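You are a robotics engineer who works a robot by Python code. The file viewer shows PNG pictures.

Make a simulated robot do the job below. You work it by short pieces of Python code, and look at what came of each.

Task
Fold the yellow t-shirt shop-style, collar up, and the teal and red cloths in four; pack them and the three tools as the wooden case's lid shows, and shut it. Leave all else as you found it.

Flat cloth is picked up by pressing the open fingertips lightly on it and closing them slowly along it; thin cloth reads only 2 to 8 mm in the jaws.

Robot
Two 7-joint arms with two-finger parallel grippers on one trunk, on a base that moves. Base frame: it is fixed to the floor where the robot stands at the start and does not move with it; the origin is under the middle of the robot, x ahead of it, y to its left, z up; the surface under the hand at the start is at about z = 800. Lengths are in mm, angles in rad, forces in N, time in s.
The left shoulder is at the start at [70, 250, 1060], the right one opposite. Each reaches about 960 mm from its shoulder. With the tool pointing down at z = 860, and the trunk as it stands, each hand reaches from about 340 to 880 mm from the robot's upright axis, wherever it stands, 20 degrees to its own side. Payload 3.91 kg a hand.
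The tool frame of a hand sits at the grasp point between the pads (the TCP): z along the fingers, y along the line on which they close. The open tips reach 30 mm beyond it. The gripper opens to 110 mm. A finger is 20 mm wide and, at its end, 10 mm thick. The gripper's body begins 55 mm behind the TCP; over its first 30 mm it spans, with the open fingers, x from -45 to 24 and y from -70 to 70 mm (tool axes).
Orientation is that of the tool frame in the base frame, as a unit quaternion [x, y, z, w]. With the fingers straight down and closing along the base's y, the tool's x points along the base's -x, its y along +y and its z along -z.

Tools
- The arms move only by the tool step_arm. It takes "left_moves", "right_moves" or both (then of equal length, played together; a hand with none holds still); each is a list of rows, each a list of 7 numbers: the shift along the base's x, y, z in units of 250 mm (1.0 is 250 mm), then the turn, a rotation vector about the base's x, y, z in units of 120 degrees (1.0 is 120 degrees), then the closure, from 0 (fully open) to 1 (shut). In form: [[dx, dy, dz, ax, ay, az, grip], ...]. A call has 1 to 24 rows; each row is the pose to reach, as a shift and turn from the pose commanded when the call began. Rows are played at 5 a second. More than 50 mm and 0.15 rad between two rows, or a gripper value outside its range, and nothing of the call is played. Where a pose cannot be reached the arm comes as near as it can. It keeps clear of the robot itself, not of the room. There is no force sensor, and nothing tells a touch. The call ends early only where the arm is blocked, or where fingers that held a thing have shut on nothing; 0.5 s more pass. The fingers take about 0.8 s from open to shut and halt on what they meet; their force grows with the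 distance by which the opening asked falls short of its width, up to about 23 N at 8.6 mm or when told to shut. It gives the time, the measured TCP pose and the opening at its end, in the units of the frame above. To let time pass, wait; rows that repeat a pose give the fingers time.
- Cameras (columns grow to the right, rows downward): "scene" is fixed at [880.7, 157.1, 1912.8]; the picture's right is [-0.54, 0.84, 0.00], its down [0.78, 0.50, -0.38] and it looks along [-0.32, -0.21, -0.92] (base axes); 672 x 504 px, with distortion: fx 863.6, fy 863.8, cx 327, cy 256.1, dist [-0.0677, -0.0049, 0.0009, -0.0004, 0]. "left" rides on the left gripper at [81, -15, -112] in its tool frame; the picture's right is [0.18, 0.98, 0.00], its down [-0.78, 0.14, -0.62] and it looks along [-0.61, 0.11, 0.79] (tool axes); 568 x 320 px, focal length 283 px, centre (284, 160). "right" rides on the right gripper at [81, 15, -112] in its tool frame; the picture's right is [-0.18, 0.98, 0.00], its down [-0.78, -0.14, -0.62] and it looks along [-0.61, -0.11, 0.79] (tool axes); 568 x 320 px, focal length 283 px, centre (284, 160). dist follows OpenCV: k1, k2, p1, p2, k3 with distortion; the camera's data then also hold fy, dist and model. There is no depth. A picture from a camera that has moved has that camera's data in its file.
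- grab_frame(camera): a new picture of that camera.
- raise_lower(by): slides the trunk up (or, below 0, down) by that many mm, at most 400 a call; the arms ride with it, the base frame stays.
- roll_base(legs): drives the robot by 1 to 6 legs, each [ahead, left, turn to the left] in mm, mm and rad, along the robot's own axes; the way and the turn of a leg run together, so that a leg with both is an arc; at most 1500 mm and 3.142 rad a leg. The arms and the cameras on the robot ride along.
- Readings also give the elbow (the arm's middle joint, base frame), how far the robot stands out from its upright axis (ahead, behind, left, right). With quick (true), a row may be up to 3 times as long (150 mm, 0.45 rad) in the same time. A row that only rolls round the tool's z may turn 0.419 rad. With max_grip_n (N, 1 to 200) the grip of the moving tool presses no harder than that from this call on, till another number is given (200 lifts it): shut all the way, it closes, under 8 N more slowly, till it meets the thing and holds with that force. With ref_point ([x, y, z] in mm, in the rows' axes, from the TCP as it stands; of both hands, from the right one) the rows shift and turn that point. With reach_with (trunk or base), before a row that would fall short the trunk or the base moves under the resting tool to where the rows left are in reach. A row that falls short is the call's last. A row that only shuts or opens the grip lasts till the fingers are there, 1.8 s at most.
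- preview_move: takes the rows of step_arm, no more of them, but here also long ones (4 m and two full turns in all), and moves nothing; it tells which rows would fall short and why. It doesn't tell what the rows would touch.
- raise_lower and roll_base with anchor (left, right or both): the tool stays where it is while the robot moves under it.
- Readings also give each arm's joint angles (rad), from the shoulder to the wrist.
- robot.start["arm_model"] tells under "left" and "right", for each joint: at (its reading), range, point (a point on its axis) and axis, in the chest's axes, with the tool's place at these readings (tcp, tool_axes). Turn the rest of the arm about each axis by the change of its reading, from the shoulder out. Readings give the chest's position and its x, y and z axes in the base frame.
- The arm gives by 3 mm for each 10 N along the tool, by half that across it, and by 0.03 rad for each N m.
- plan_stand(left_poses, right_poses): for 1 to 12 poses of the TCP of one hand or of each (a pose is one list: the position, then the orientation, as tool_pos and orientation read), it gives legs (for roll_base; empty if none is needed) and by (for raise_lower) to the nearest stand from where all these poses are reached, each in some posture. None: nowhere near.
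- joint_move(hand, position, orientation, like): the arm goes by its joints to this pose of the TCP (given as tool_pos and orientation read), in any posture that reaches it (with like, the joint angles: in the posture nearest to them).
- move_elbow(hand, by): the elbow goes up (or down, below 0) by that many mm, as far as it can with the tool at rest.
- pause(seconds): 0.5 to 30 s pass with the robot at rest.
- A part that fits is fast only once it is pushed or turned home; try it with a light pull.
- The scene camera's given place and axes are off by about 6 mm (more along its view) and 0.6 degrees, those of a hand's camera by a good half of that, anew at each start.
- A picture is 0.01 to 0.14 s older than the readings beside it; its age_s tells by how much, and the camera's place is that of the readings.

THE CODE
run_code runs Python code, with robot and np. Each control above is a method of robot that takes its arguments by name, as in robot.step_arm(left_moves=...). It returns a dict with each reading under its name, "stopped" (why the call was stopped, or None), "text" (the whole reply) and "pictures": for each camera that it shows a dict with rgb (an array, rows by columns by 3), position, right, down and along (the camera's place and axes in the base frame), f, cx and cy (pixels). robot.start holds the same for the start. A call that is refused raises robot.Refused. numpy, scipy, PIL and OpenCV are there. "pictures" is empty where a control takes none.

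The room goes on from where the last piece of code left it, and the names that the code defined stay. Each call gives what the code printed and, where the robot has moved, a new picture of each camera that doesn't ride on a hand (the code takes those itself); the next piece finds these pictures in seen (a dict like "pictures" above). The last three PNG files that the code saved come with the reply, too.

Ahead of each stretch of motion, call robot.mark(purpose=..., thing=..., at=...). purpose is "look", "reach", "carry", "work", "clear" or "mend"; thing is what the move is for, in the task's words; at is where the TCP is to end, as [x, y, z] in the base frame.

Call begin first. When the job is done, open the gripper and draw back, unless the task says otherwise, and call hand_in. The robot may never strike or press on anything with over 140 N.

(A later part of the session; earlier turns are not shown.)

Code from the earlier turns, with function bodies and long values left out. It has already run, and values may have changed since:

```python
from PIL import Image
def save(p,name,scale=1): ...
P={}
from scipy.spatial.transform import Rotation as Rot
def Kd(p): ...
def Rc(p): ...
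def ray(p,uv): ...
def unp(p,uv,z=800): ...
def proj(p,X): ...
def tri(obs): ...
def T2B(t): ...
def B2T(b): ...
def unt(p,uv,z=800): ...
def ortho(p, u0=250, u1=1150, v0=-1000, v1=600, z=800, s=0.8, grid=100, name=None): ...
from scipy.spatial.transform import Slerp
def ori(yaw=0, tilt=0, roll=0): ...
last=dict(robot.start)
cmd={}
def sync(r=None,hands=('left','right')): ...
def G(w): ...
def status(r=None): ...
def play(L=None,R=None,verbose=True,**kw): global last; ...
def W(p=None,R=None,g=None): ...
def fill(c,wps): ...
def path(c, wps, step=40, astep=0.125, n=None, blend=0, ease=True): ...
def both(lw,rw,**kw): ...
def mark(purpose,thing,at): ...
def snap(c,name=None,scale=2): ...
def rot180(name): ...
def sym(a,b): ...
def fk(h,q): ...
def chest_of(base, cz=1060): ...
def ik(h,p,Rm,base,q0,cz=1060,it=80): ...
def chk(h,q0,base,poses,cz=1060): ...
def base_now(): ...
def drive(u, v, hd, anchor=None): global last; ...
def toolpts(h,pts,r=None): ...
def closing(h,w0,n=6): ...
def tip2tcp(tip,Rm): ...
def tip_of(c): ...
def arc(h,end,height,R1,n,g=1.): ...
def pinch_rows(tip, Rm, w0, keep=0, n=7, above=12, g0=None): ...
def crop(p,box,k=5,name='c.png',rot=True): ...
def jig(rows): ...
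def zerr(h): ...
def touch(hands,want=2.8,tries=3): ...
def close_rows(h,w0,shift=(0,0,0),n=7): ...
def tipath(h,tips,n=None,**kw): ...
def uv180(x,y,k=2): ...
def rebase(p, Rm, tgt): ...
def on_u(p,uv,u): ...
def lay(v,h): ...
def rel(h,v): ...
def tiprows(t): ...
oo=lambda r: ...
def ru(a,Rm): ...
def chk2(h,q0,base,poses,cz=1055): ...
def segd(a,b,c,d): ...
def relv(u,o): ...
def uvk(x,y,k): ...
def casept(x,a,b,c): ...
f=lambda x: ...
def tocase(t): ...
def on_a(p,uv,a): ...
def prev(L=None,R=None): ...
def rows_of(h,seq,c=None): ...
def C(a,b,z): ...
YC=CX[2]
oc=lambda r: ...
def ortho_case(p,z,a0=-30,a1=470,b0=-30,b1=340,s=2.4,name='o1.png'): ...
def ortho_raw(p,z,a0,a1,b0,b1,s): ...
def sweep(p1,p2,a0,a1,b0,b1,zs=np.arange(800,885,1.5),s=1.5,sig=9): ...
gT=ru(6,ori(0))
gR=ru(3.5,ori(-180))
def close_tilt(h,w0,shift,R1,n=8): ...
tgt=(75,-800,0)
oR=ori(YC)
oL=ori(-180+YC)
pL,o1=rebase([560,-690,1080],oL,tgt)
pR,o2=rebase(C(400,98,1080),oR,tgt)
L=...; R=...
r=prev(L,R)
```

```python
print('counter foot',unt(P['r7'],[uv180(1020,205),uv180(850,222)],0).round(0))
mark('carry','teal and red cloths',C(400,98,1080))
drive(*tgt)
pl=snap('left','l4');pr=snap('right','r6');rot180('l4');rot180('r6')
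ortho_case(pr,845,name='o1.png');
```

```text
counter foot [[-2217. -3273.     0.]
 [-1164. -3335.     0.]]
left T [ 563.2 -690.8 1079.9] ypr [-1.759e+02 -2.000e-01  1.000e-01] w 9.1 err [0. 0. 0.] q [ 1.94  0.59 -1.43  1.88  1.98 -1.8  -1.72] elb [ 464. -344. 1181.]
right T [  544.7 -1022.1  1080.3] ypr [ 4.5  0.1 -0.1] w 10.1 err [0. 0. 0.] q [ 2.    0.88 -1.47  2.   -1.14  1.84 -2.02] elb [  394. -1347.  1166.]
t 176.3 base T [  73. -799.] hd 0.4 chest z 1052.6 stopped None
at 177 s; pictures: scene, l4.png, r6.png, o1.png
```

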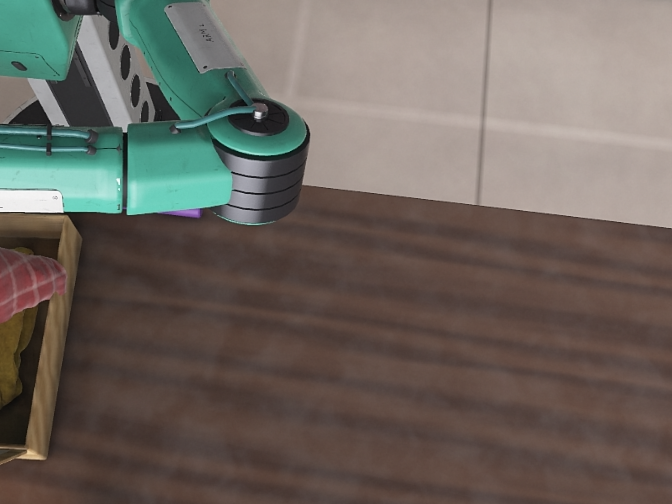

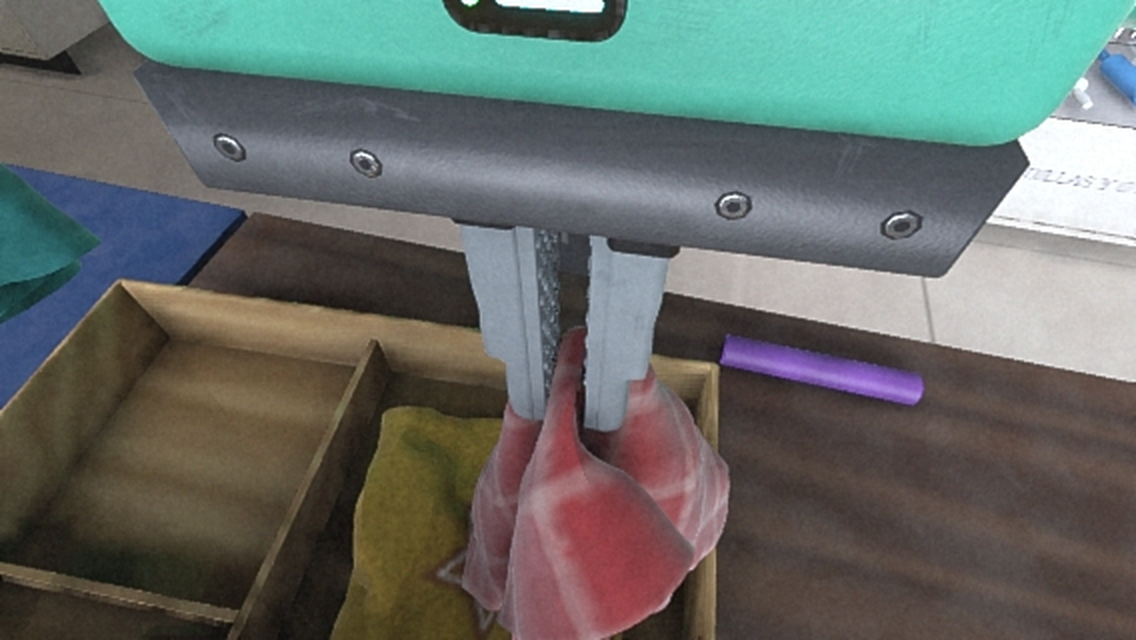

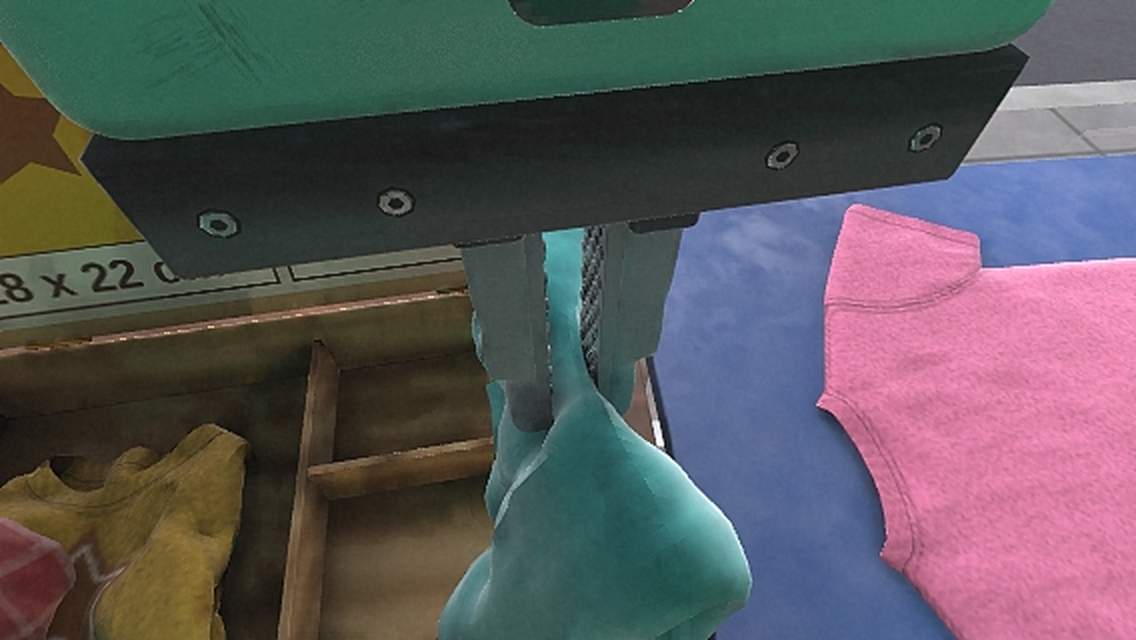

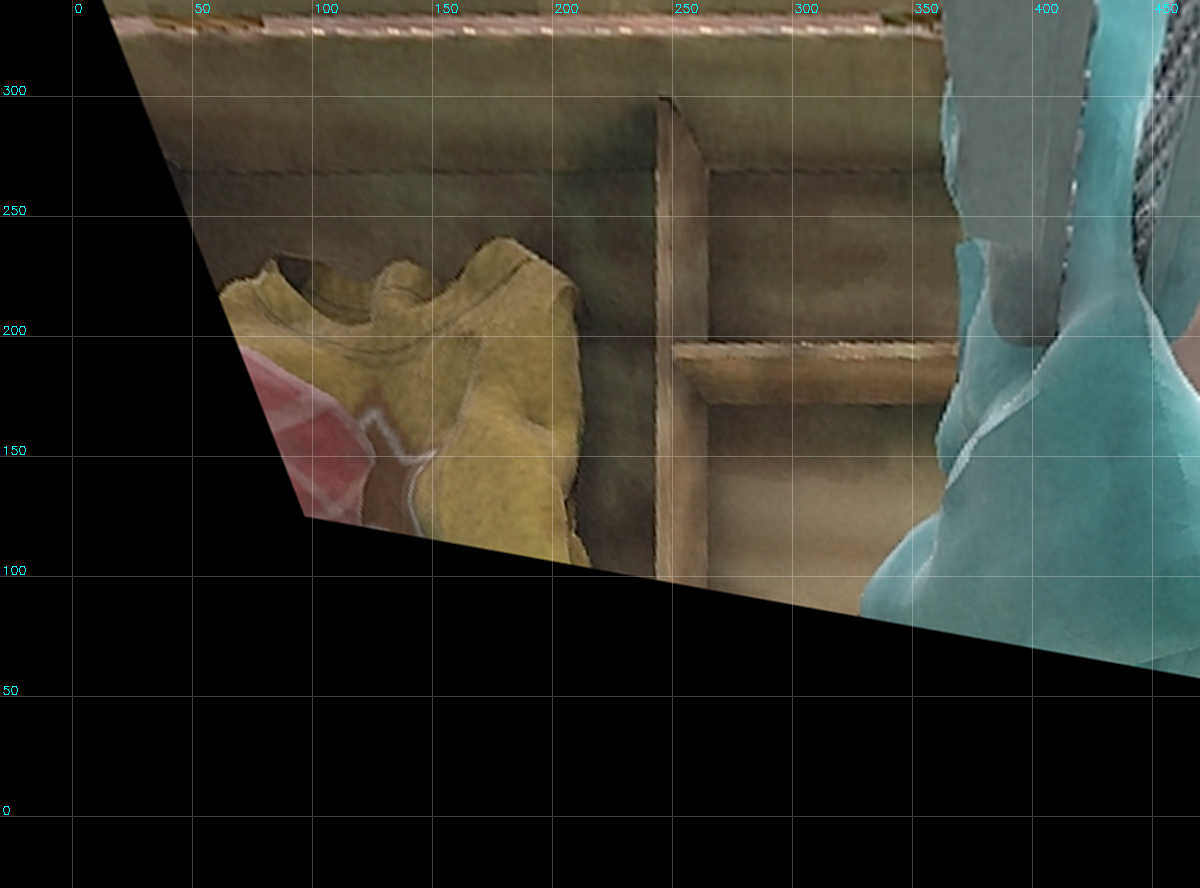

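```python
def rc(a,o): return Rot.from_rotvec(T2B(C(0,1,800)-C(0,0,800))*np.radians(a))*o
R=tipath('right',[(C(485,98,1020),rc(-5,oR),1.),(C(492,98,965),rc(-12,oR),1.),(C(440,98,925),rc(-28,oR),1.),(C(370,98,885),rc(-30,oR),1.),(C(320,98,850),rc(-24,oR),1.),(C(292,98,832),rc(-15,oR),1.)],step=26,blend=18)
print(len(R));r=prev(R=R)
if 'every row is in reach' in r['text']:
    mark('carry','teal cloth',R[-1][0])
    play(R=R)
    pl=snap('left','l4');pr=snap('right','r6');rot180('l4');rot180('r6')
```

```text
16
every row is in reach
left T [ 563.1 -690.7 1079.9] ypr [-1.759e+02 -2.000e-01  1.000e-01] w 9.1 err [-0.1  0.   0. ] q [ 1.95  0.59 -1.43  1.88  1.98 -1.8  -1.71] elb [ 464. -344. 1181.]
right T [ 532.2 -905.4  861.4] ypr [  4.5  -0.  -15.2] w 9.8 err [-0.7  0.2  0.4] q [ 1.88  0.46 -1.92  2.09 -1.45  1.52 -1.66] elb [  501. -1209.  1157.]
t 182.7 base T [  73. -799.] hd 0.4 chest z 1051.5 stopped None
at 183 s; pictures: scene, l4.png, r6.png
```

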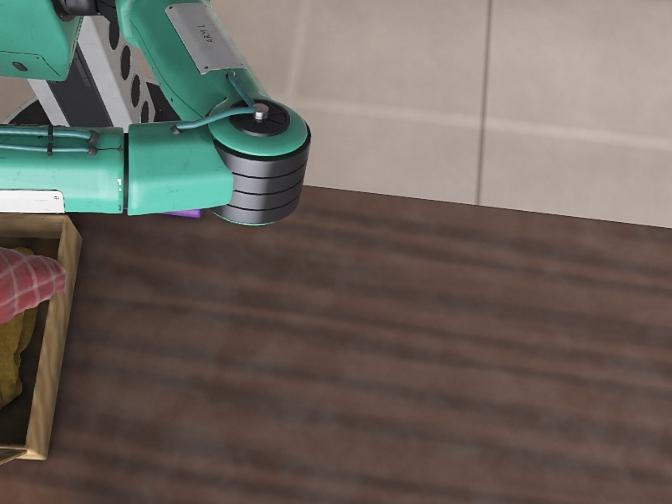

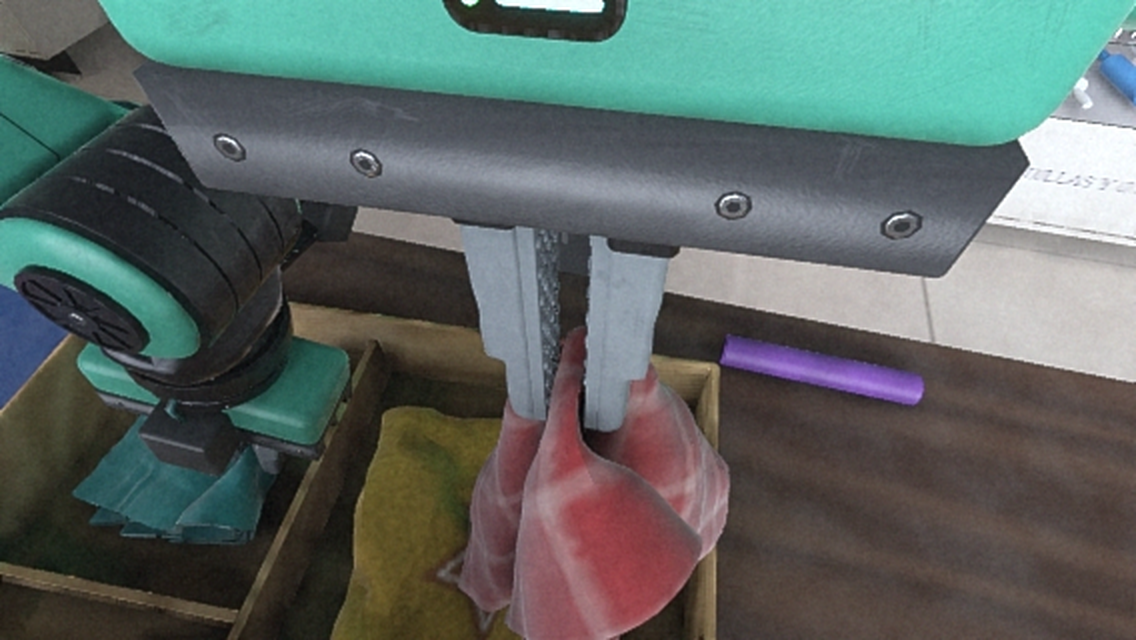

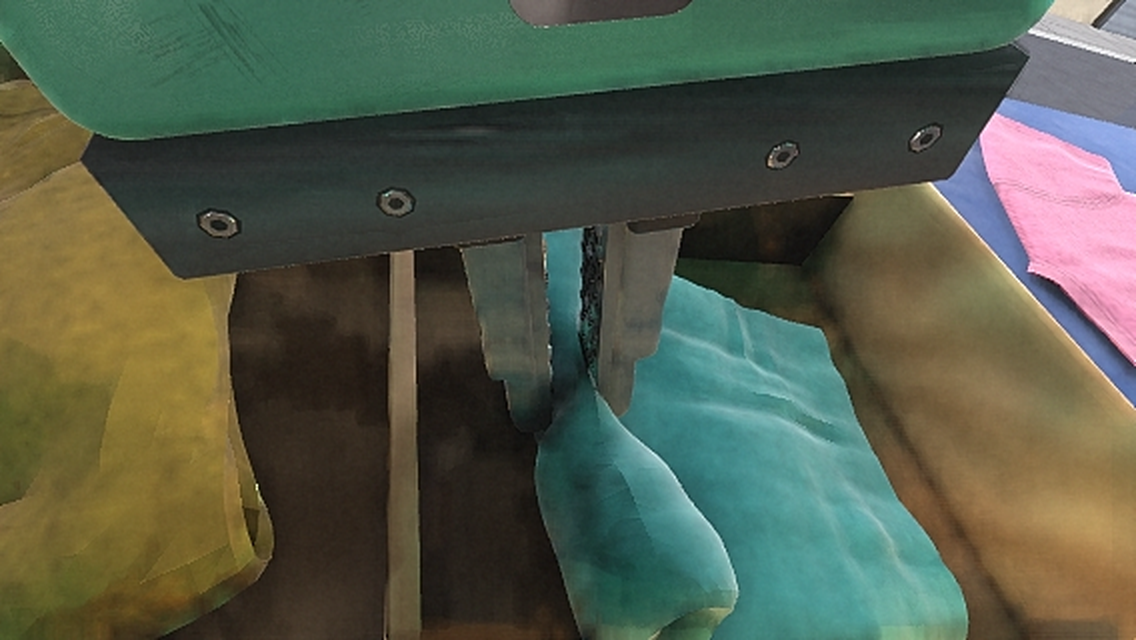

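```python
R=tiprows([(C(292,98,832),rc(-11,oR),G(24)),(C(294,98,832),rc(-5,oR),G(44)),(C(294,98,830),oR,G(48)),(C(287,98,829),oR,G(38)),(C(280,98,830),oR,G(28)),(C(280,98,850),oR,G(28)),(C(282,98,885),oR,G(34))])
R+=tipath(R[-1],[(C(330,110,950),oR,G(70))],n=3,ease=False)
mark('clear','teal cloth',R[-1][0])
play(R=R)
pl=snap('left','l4');pr=snap('right','r6');rot180('l4');rot180('r6')
a=ortho_case(pr,818,a0=220,a1=470,b0=-20,b1=220,s=2.6,name=None);b=ortho_case(pl,818,a0=220,a1=470,b0=-20,b1=220,s=2.6,name=None)
Image.fromarray(np.hstack([a,b])).save('o1.png')
```

```text
left T [ 563.3 -691.5 1079.7] ypr [-1.759e+02 -3.000e-01 -1.000e-01] w 9.1 err [ 0.1 -0.7 -0.2] q [ 1.94  0.59 -1.43  1.88  1.97 -1.79 -1.71] elb [ 464. -344. 1182.]
right T [ 547.9 -951.2  979.8] ypr [4.5 0.1 0.2] w 69.9 err [-0.5 -0.9 -0.2] q [ 1.99  0.74 -1.73  2.08 -1.24  1.53 -1.9 ] elb [  432. -1305.  1178.]
t 185.8 base T [  73. -799.] hd 0.4 chest z 1053.6 stopped None
at 186 s; pictures: scene, l4.png, r6.png, o1.png
```

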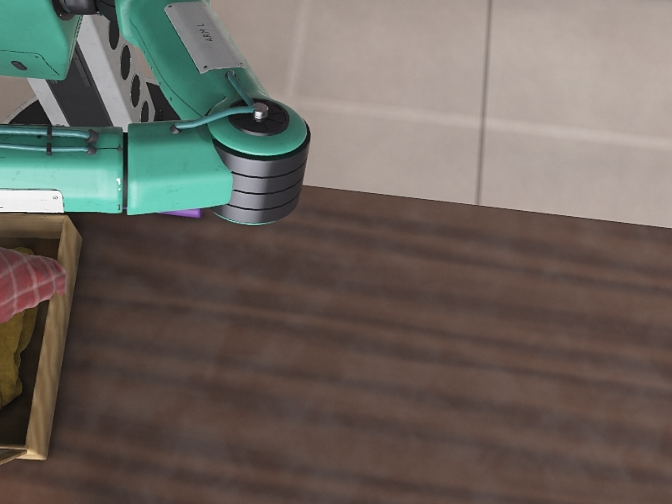

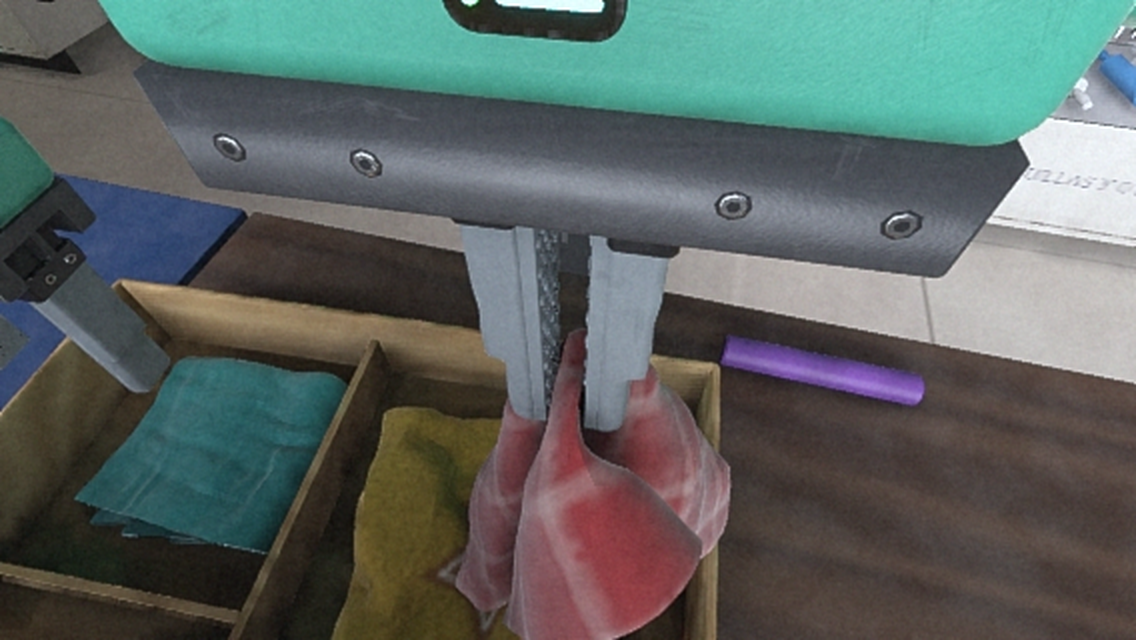

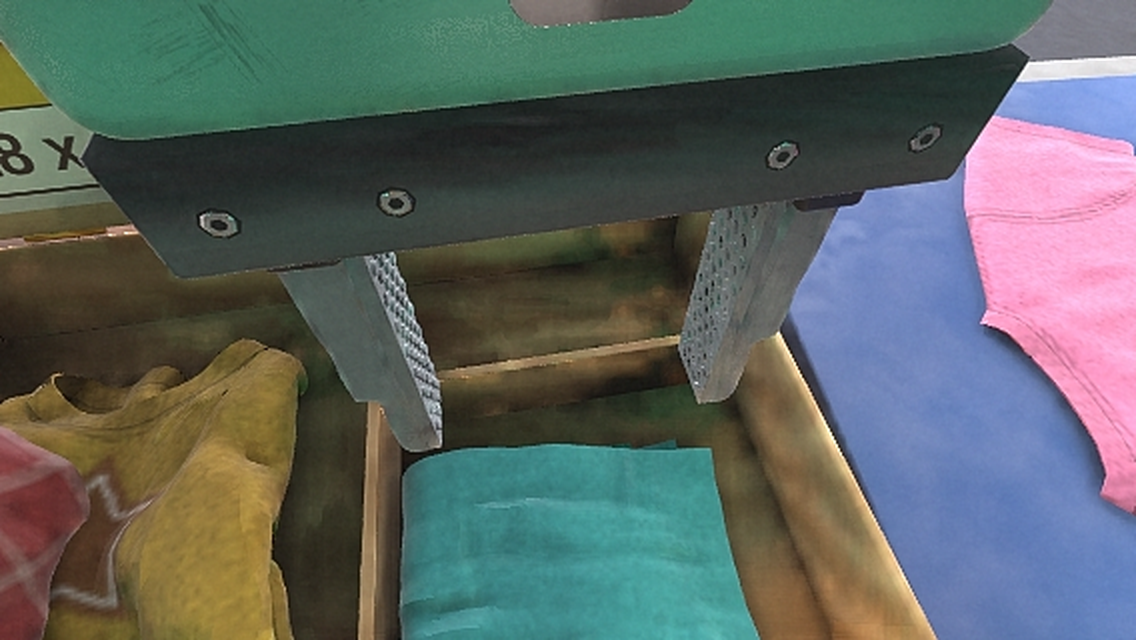

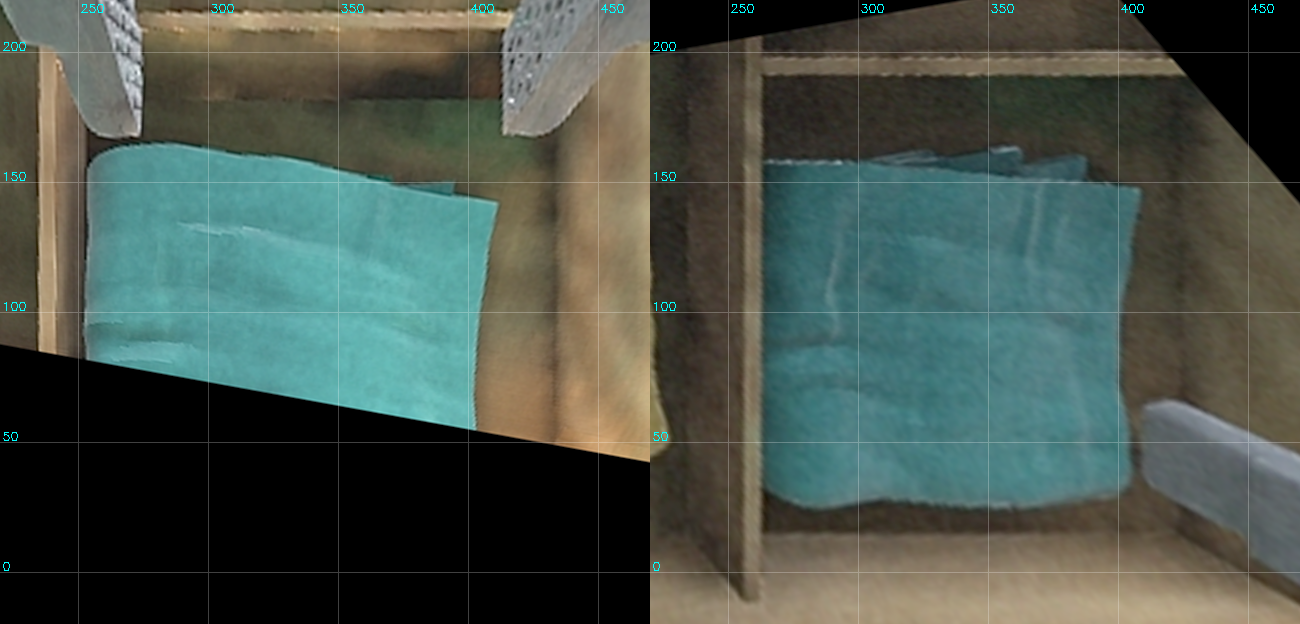

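```python
def cropg(p,box,k=5,name='c.png',gam=.6):
    im=Image.fromarray((255*(p['rgb']/255.)**gam).astype(np.uint8)).rotate(180).crop(box);im.resize((im.width*k,im.height*k),Image.BICUBIC).save(name)
cropg(pl,(25,220,150,295),11)
cropg(pr,(280,200,380,250),11,'c2.png')
```

```text
at 186 s; pictures: c.png, c2.png
```

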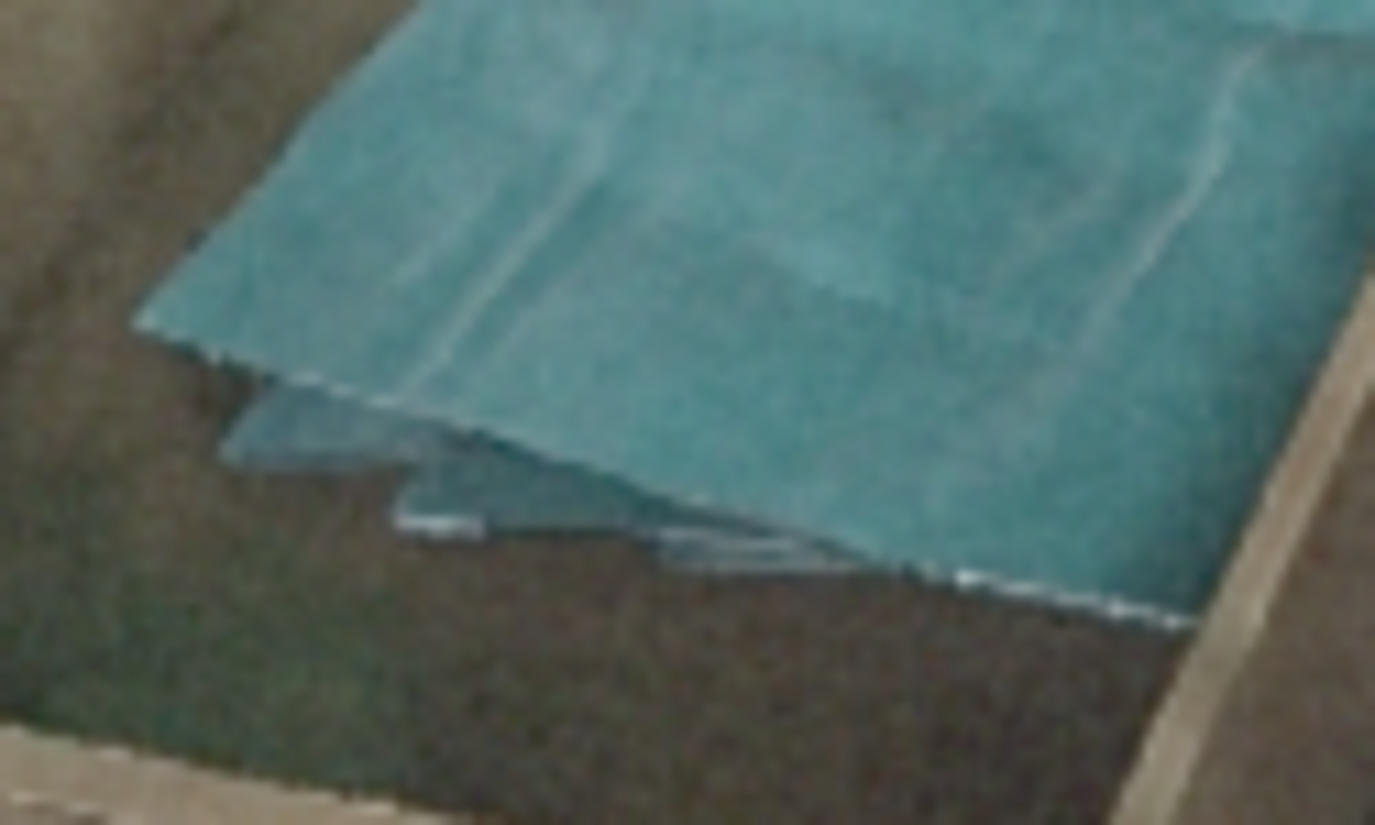

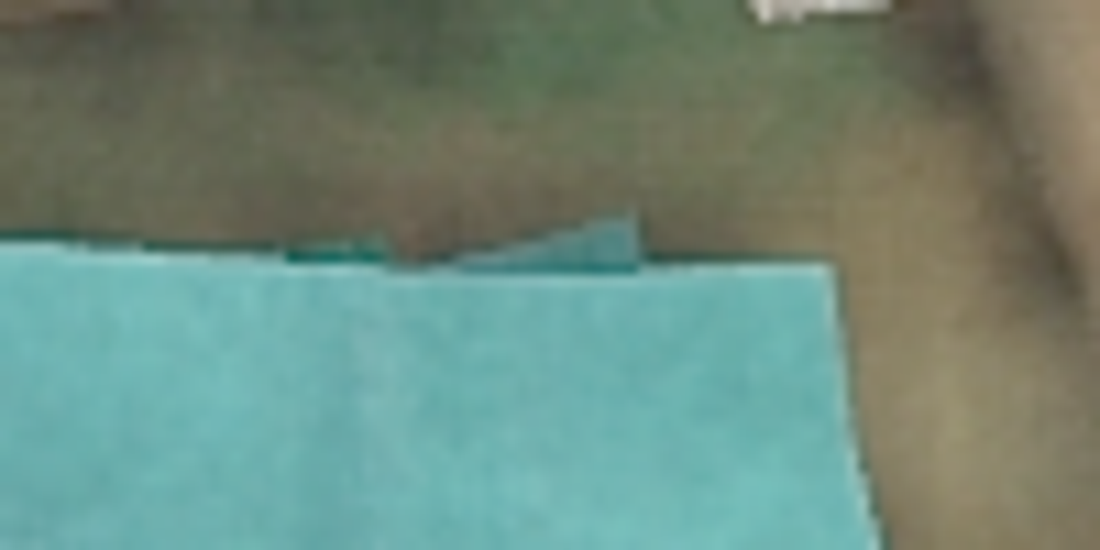

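```python
mark('mend','teal cloth',C(335,94,842))
R=tiprows([(C(318,100,905),oR,G(56)),(C(310,95,865),oR,G(44)),(C(310,94,835),oR,G(44)),(C(310,94,820),oR,G(44)),(C(310,94,811),oR,G(44))])
play(R=R,verbose=False);touch(['right'],want=2.2)
z=cmd['right'][0][2]-30
R=tiprows([(C(a,94,z),oR,G(44)) for a in (316,324,331,334)]+[(C(334,94,835),oR,G(46)),(C(315,94,858),rc(3,oR),G(50)),(C(300,94,862),rc(6,oR),G(50))])
play(R=R)
pl=snap('left','l4');pr=snap('right','r6');rot180('l4');rot180('r6')
a=ortho_case(pr,818,a0=220,a1=470,b0=-20,b1=220,s=2.6,name=None);b=ortho_case(pl,818,a0=220,a1=470,b0=-20,b1=220,s=2.6,name=None)
Image.fromarray(np.hstack([a,b])).save('o1.png')
```

```text
touch {'right': (844.2, np.float64(3.2))}
left T [ 563.2 -691.4 1080. ] ypr [-1.759e+02 -3.000e-01 -1.000e-01] w 9.1 err [ 0.  -0.7  0.1] q [ 1.95  0.59 -1.43  1.88  1.98 -1.8  -1.71] elb [ 464. -344. 1182.]
right T [ 530.4 -925.3  891.7] ypr [ 4.3 -0.2  5.9] w 50.4 err [ 0.1 -0.6 -0.1] q [ 1.85  0.73 -1.8   2.17 -1.4   1.33 -1.82] elb [  449. -1303.  1133.]
t 189.9 base T [  73. -799.] hd 0.4 chest z 1052.5 stopped None
at 190 s; pictures: scene, l4.png, r6.png, o1.png
```

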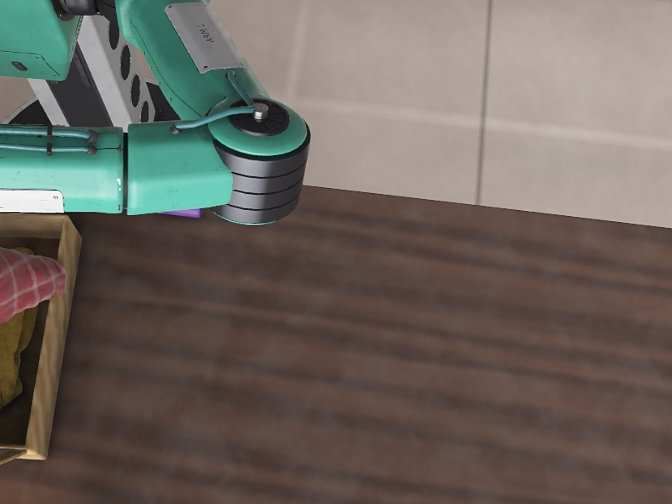

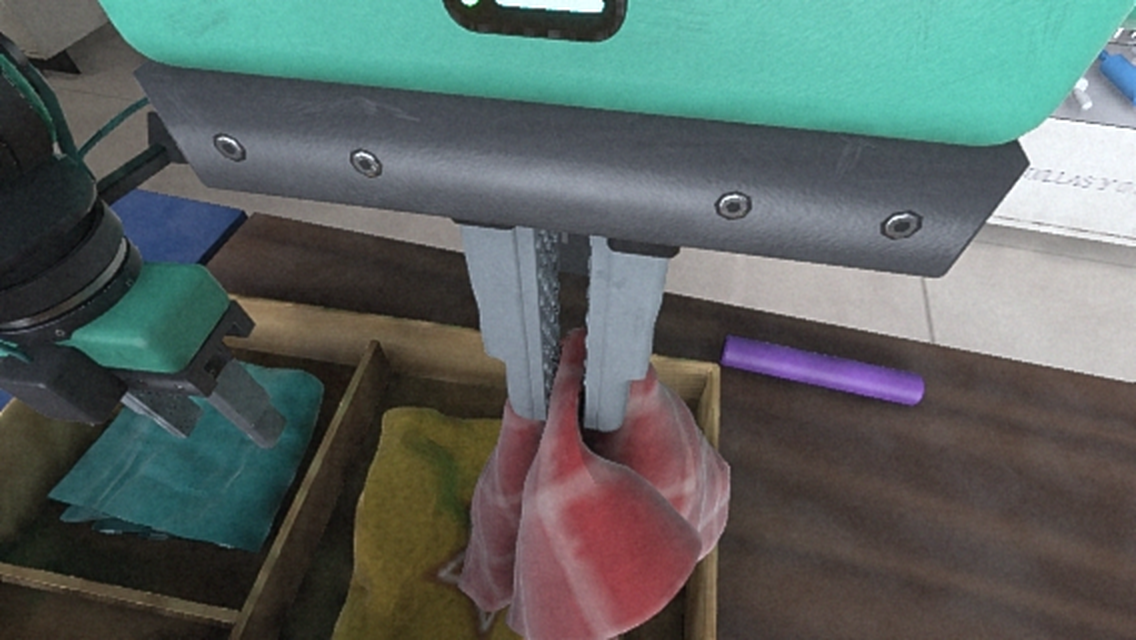

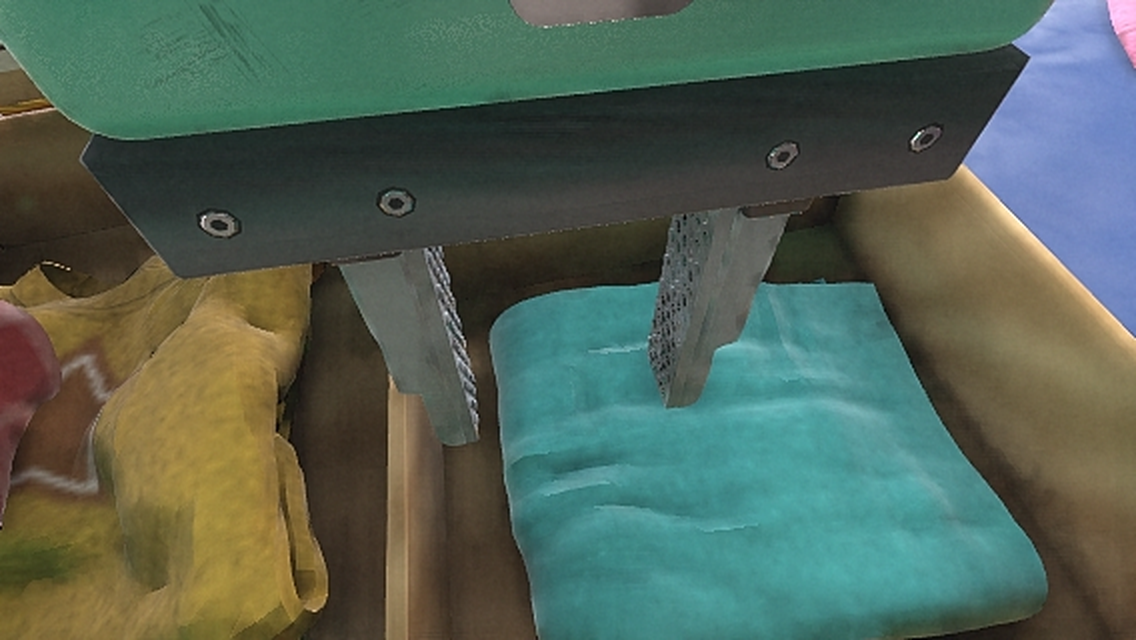

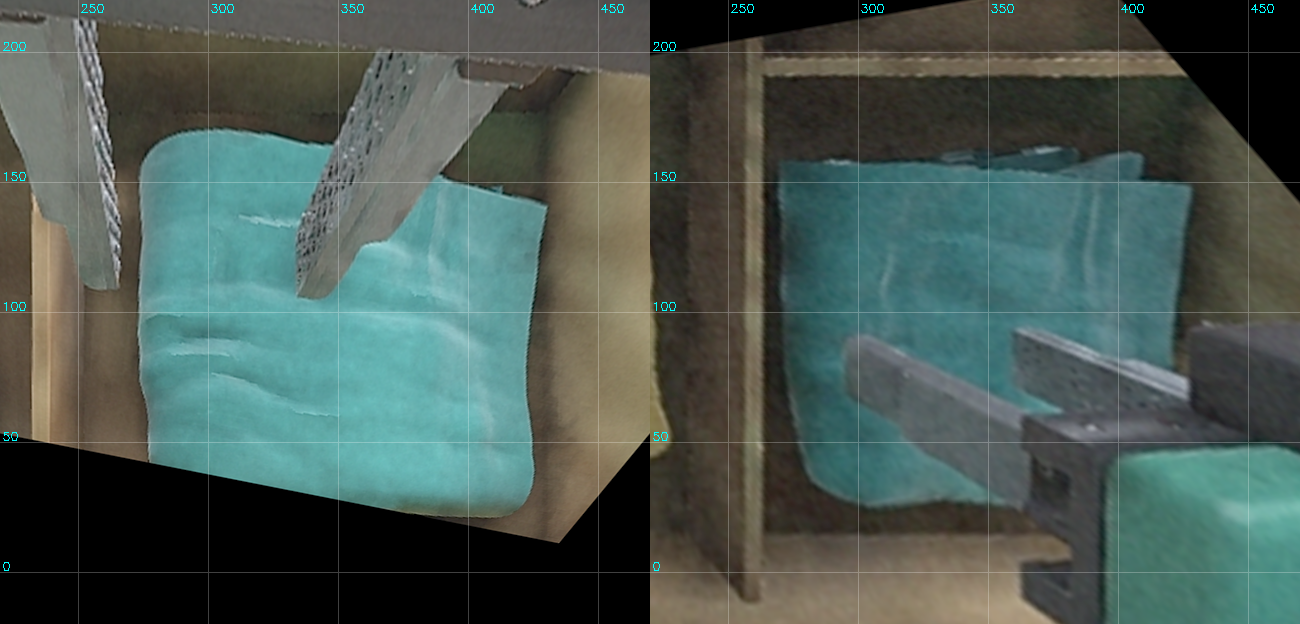

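```python
g6=rc(-6,oR)
mark('mend','teal cloth',C(310,94,838))
R=tiprows([(C(299,94,850),rc(0,oR),G(50)),(C(298,94,835),g6,G(50)),(C(298,94,820),g6,G(50)),(C(298,94,808.5),g6,G(50))])
play(R=R,verbose=False);touch(['right'],want=2.8)
pr=snap('right','r5b');rot180('r5b')
play(R=close_tilt('right',50,-(C(13,0,800)-C(0,0,800)),rc(-3,oR)))
pl=snap('left','l4');pr=snap('right','r6');rot180('l4');rot180('r6')
```

```text
touch {'right': (840.2, np.float64(1.9))}
left T [ 562.9 -691.5 1080. ] ypr [-1.759e+02 -3.000e-01 -1.000e-01] w 9.1 err [-0.3 -0.7  0.1] q [ 1.95  0.59 -1.43  1.88  1.98 -1.8  -1.72] elb [ 465. -345. 1181.]
right T [ 529.1 -906.9  842. ] ypr [ 4.2  0.4 -3.8] w 12.0 err [ 0.2 -1.8  3.5] q [ 1.81  0.57 -1.89  2.13 -1.52  1.37 -1.69] elb [  488. -1250.  1128.]
t 193.9 base T [  73. -799.] hd 0.4 chest z 1052.2 stopped None
at 194 s; pictures: scene, r5b.png, l4.png, r6.png
```

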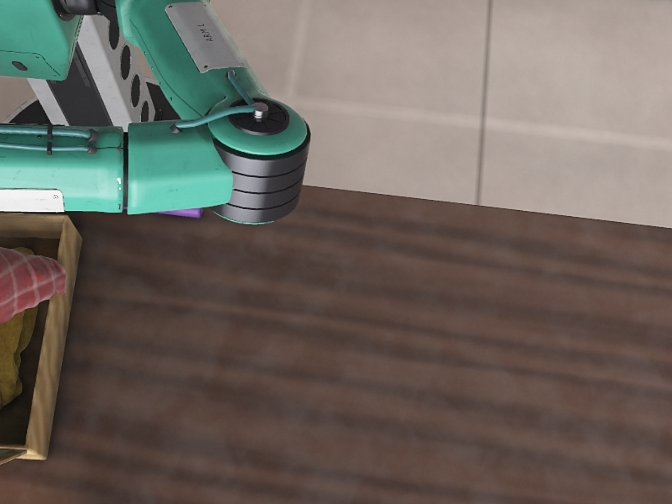

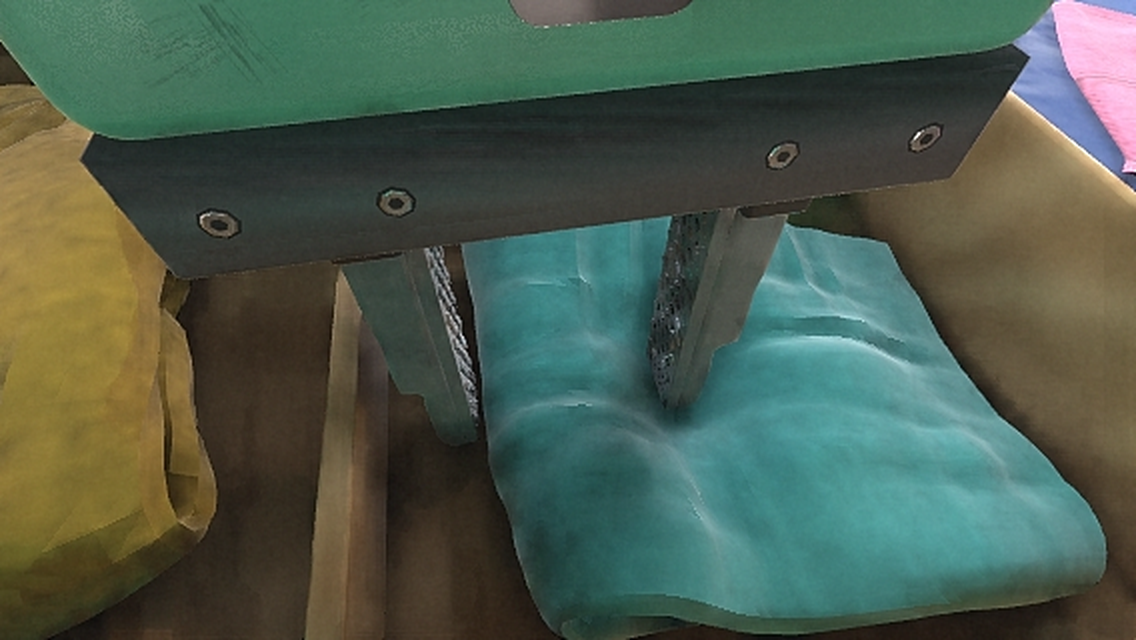

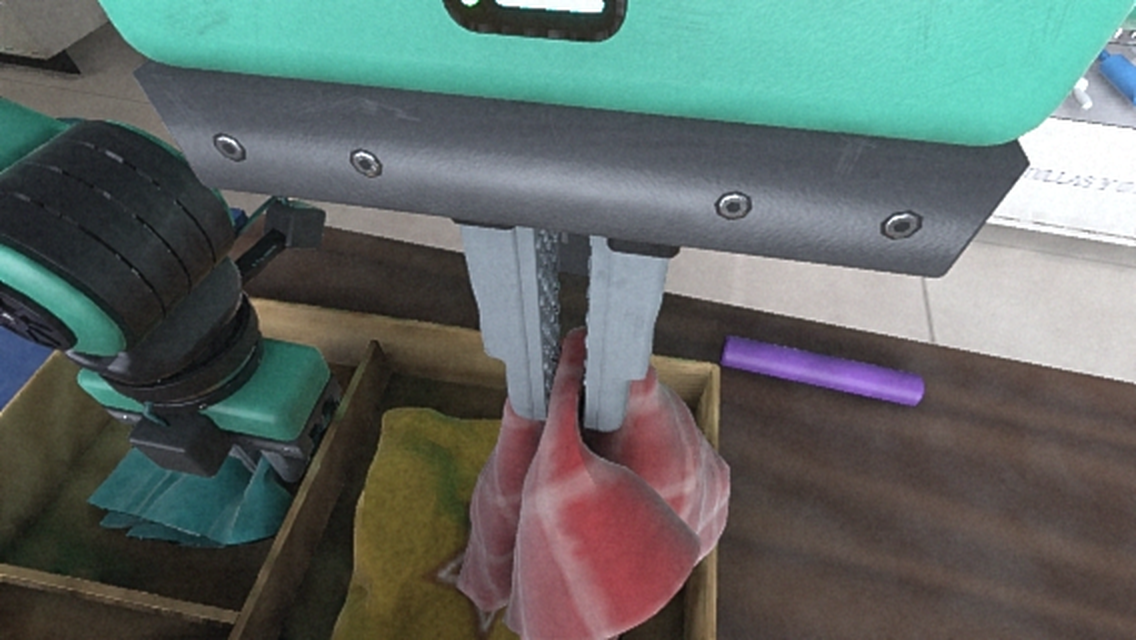

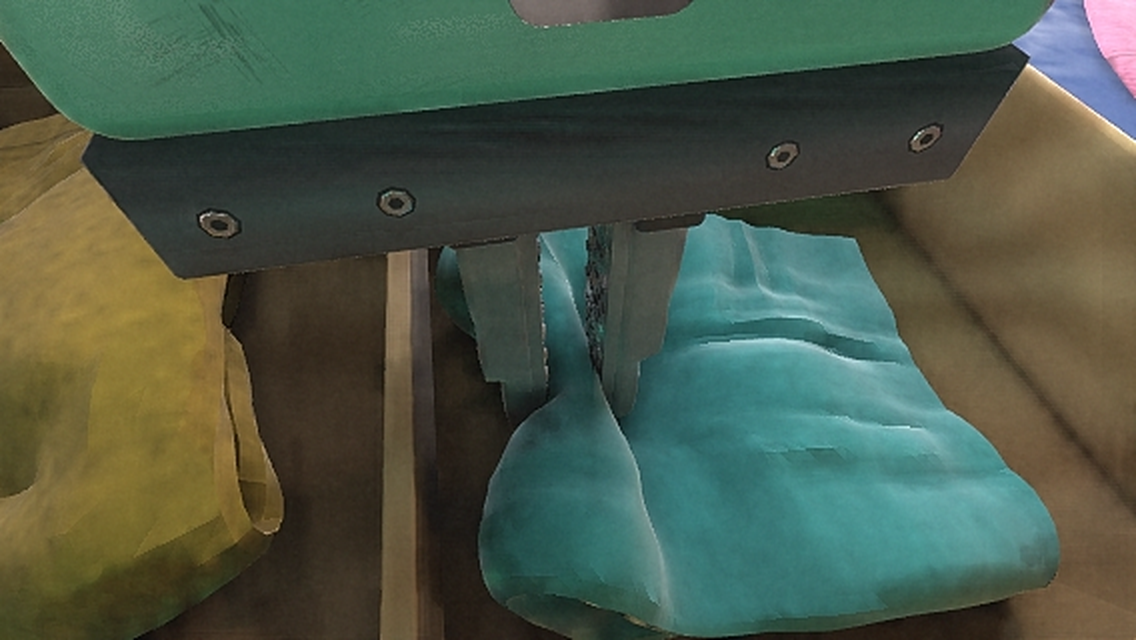

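```python
R=tipath('right',[(C(300,95,870),oR,1.),(C(340,97,975),oR,1.),(C(440,98,1020),oR,1.),(C(490,98,1005),rc(-5,oR),1.),(C(492,98,962),rc(-12,oR),1.),(C(440,98,925),rc(-28,oR),1.),(C(370,98,885),rc(-30,oR),1.),(C(322,98,852),rc(-24,oR),1.),(C(297,98,834),rc(-15,oR),1.)],step=30,blend=18)
print(len(R));r=prev(R=R)
if 'every row is in reach' in r['text']:
    mark('mend','teal cloth',R[-1][0])
    play(R=R)
    pl=snap('left','l4');pr=snap('right','r6');rot180('l4');rot180('r6')
    cropg(pl,(25,200,150,295),10)
```

```text
22
every row is in reach
left T [ 563.5 -691.  1080. ] ypr [-1.759e+02 -3.000e-01 -1.000e-01] w 9.1 err [ 0.3 -0.3  0.1] q [ 1.95  0.59 -1.43  1.88  1.98 -1.8  -1.71] elb [ 464. -344. 1182.]
right T [ 532.6 -911.5  862.3] ypr [  4.3   0.  -15.1] w 11.4 err [-0.7 -0.9 -0.7] q [ 1.87  0.48 -1.91  2.09 -1.46  1.53 -1.66] elb [  498. -1217.  1154.]
t 198.8 base T [  73. -799.] hd 0.4 chest z 1052.6 stopped None
at 199 s; pictures: scene, l4.png, r6.png, c.png
```

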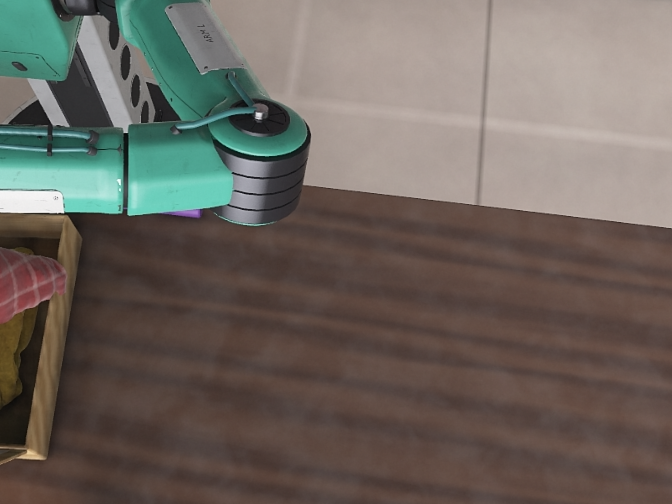

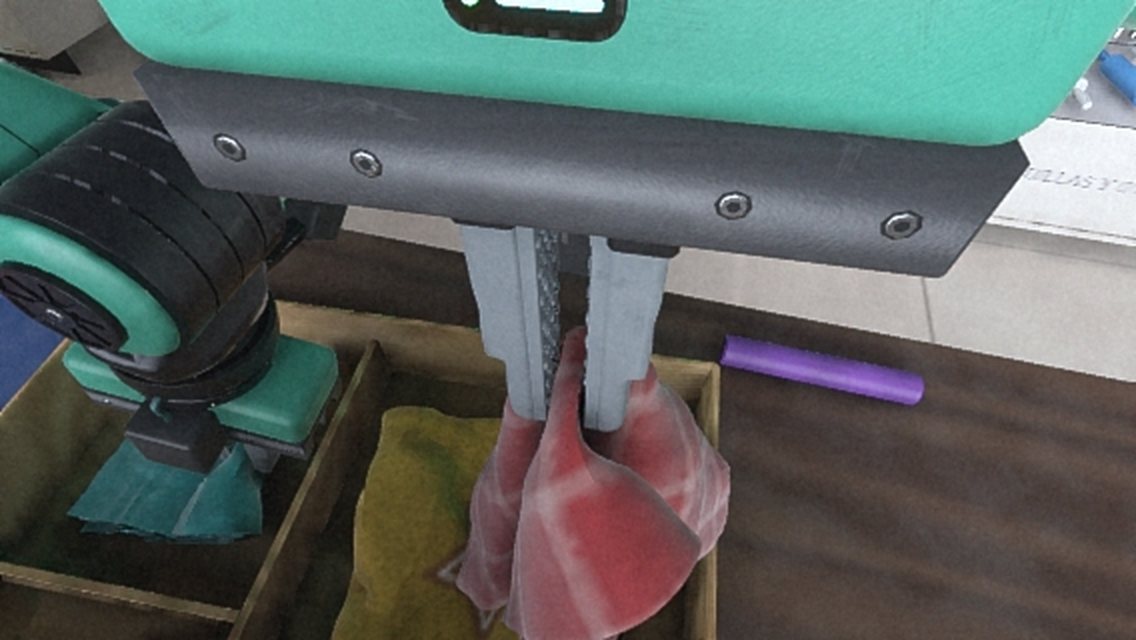

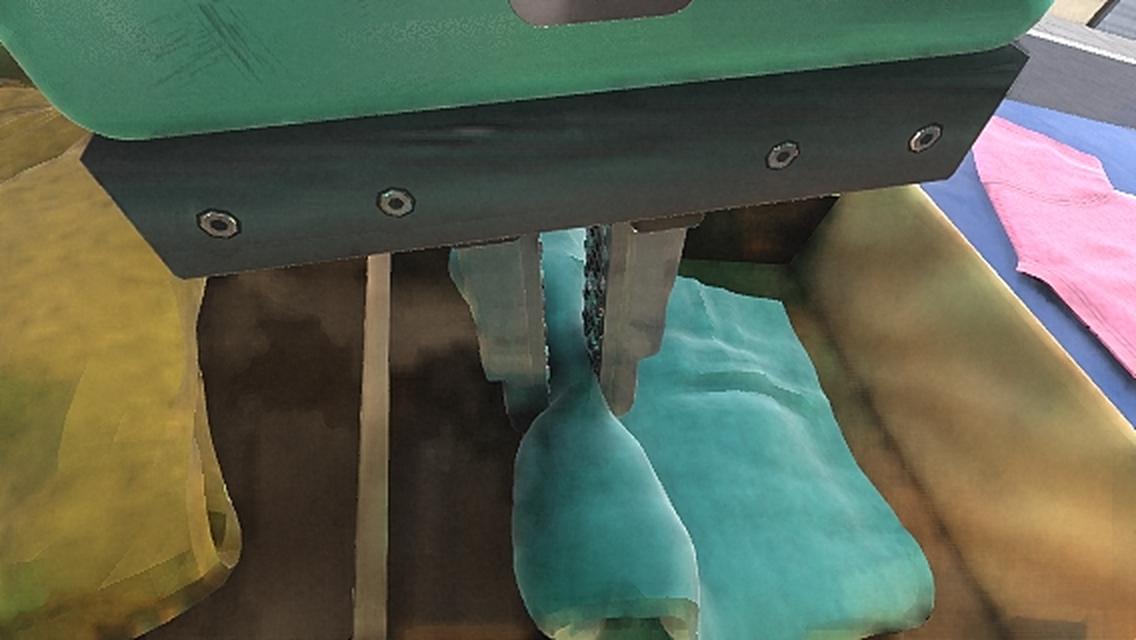

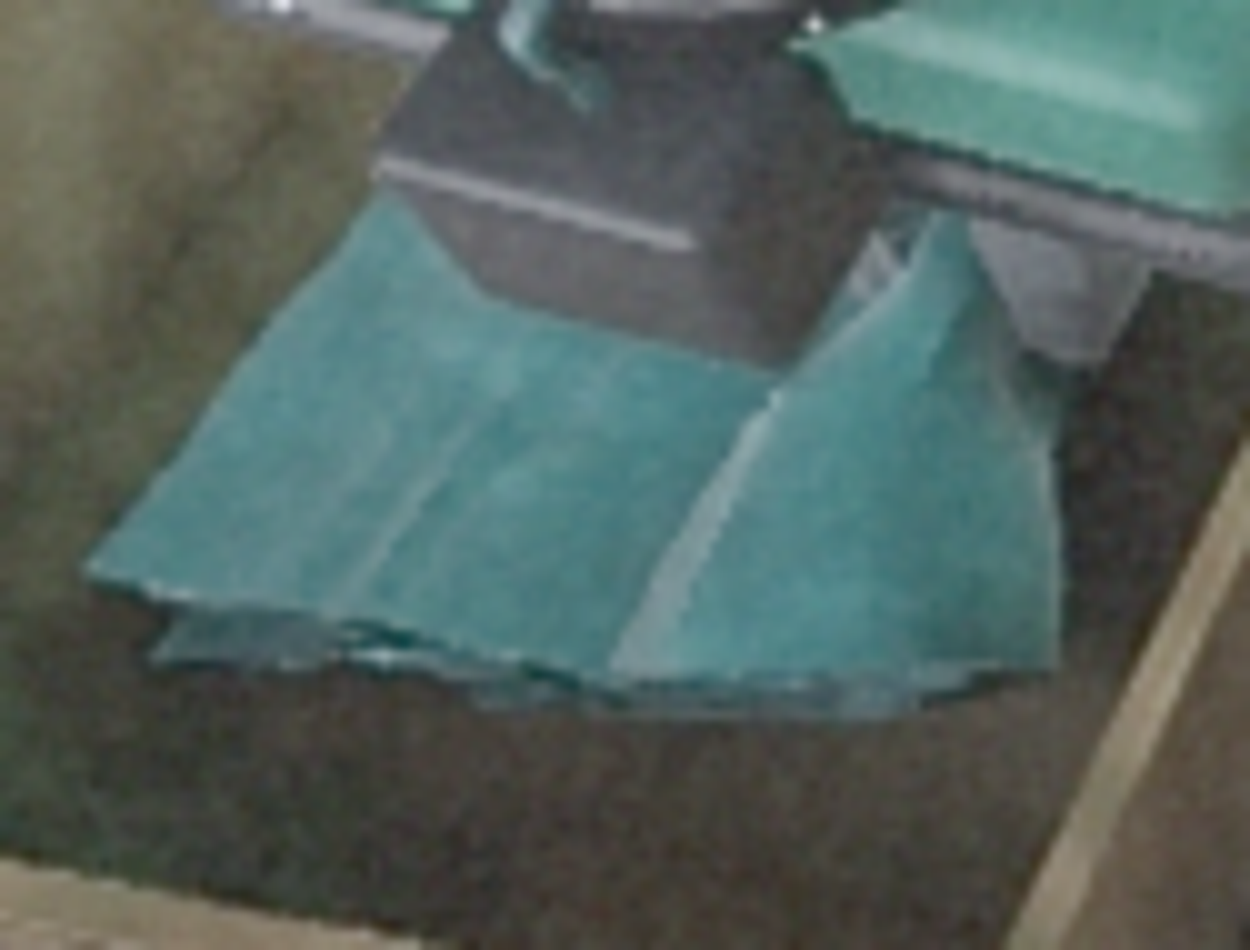

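```python
R=tipath('right',[(C(310,100,880),rc(-10,oR),1.),(C(335,120,985),ori(YC-15),1.),(C(344,200,1005),oc(5),1.),(C(344,243,985),oc(14),1.),(C(344,243,948),oc(20),1.),(C(344,190,905),oc(28),1.),(C(344,125,868),oc(28),1.),(C(344,82,845),oc(20),1.),(C(344,60,834),oc(12),1.)],step=28,astep=.135,blend=15)
print(len(R));r=prev(R=R)
if 'every row is in reach' in r['text']:
    mark('mend','teal cloth',R[-1][0])
    play(R=R)
    pl=snap('left','l4');pr=snap('right','r6');rot180('l4');rot180('r6')
```

```text
28
every row is in reach
left T [ 563.5 -691.4 1080.1] ypr [-1.759e+02 -3.000e-01 -1.000e-01] w 9.1 err [ 0.2 -0.7  0.2] q [ 1.95  0.59 -1.43  1.88  1.98 -1.8  -1.72] elb [ 464. -346. 1181.]
right T [ 493.2 -969.8  863.8] ypr [-85.5  -0.3  12. ] w 10.9 err [-0.2 -1.2  0.5] q [ 2.01  0.8  -2.05  2.42 -1.7   1.22 -0.04] elb [  418. -1324.  1169.]
t 205.3 base T [  73. -799.] hd 0.4 chest z 1051.8 stopped None
at 205 s; pictures: scene, l4.png, r6.png
```

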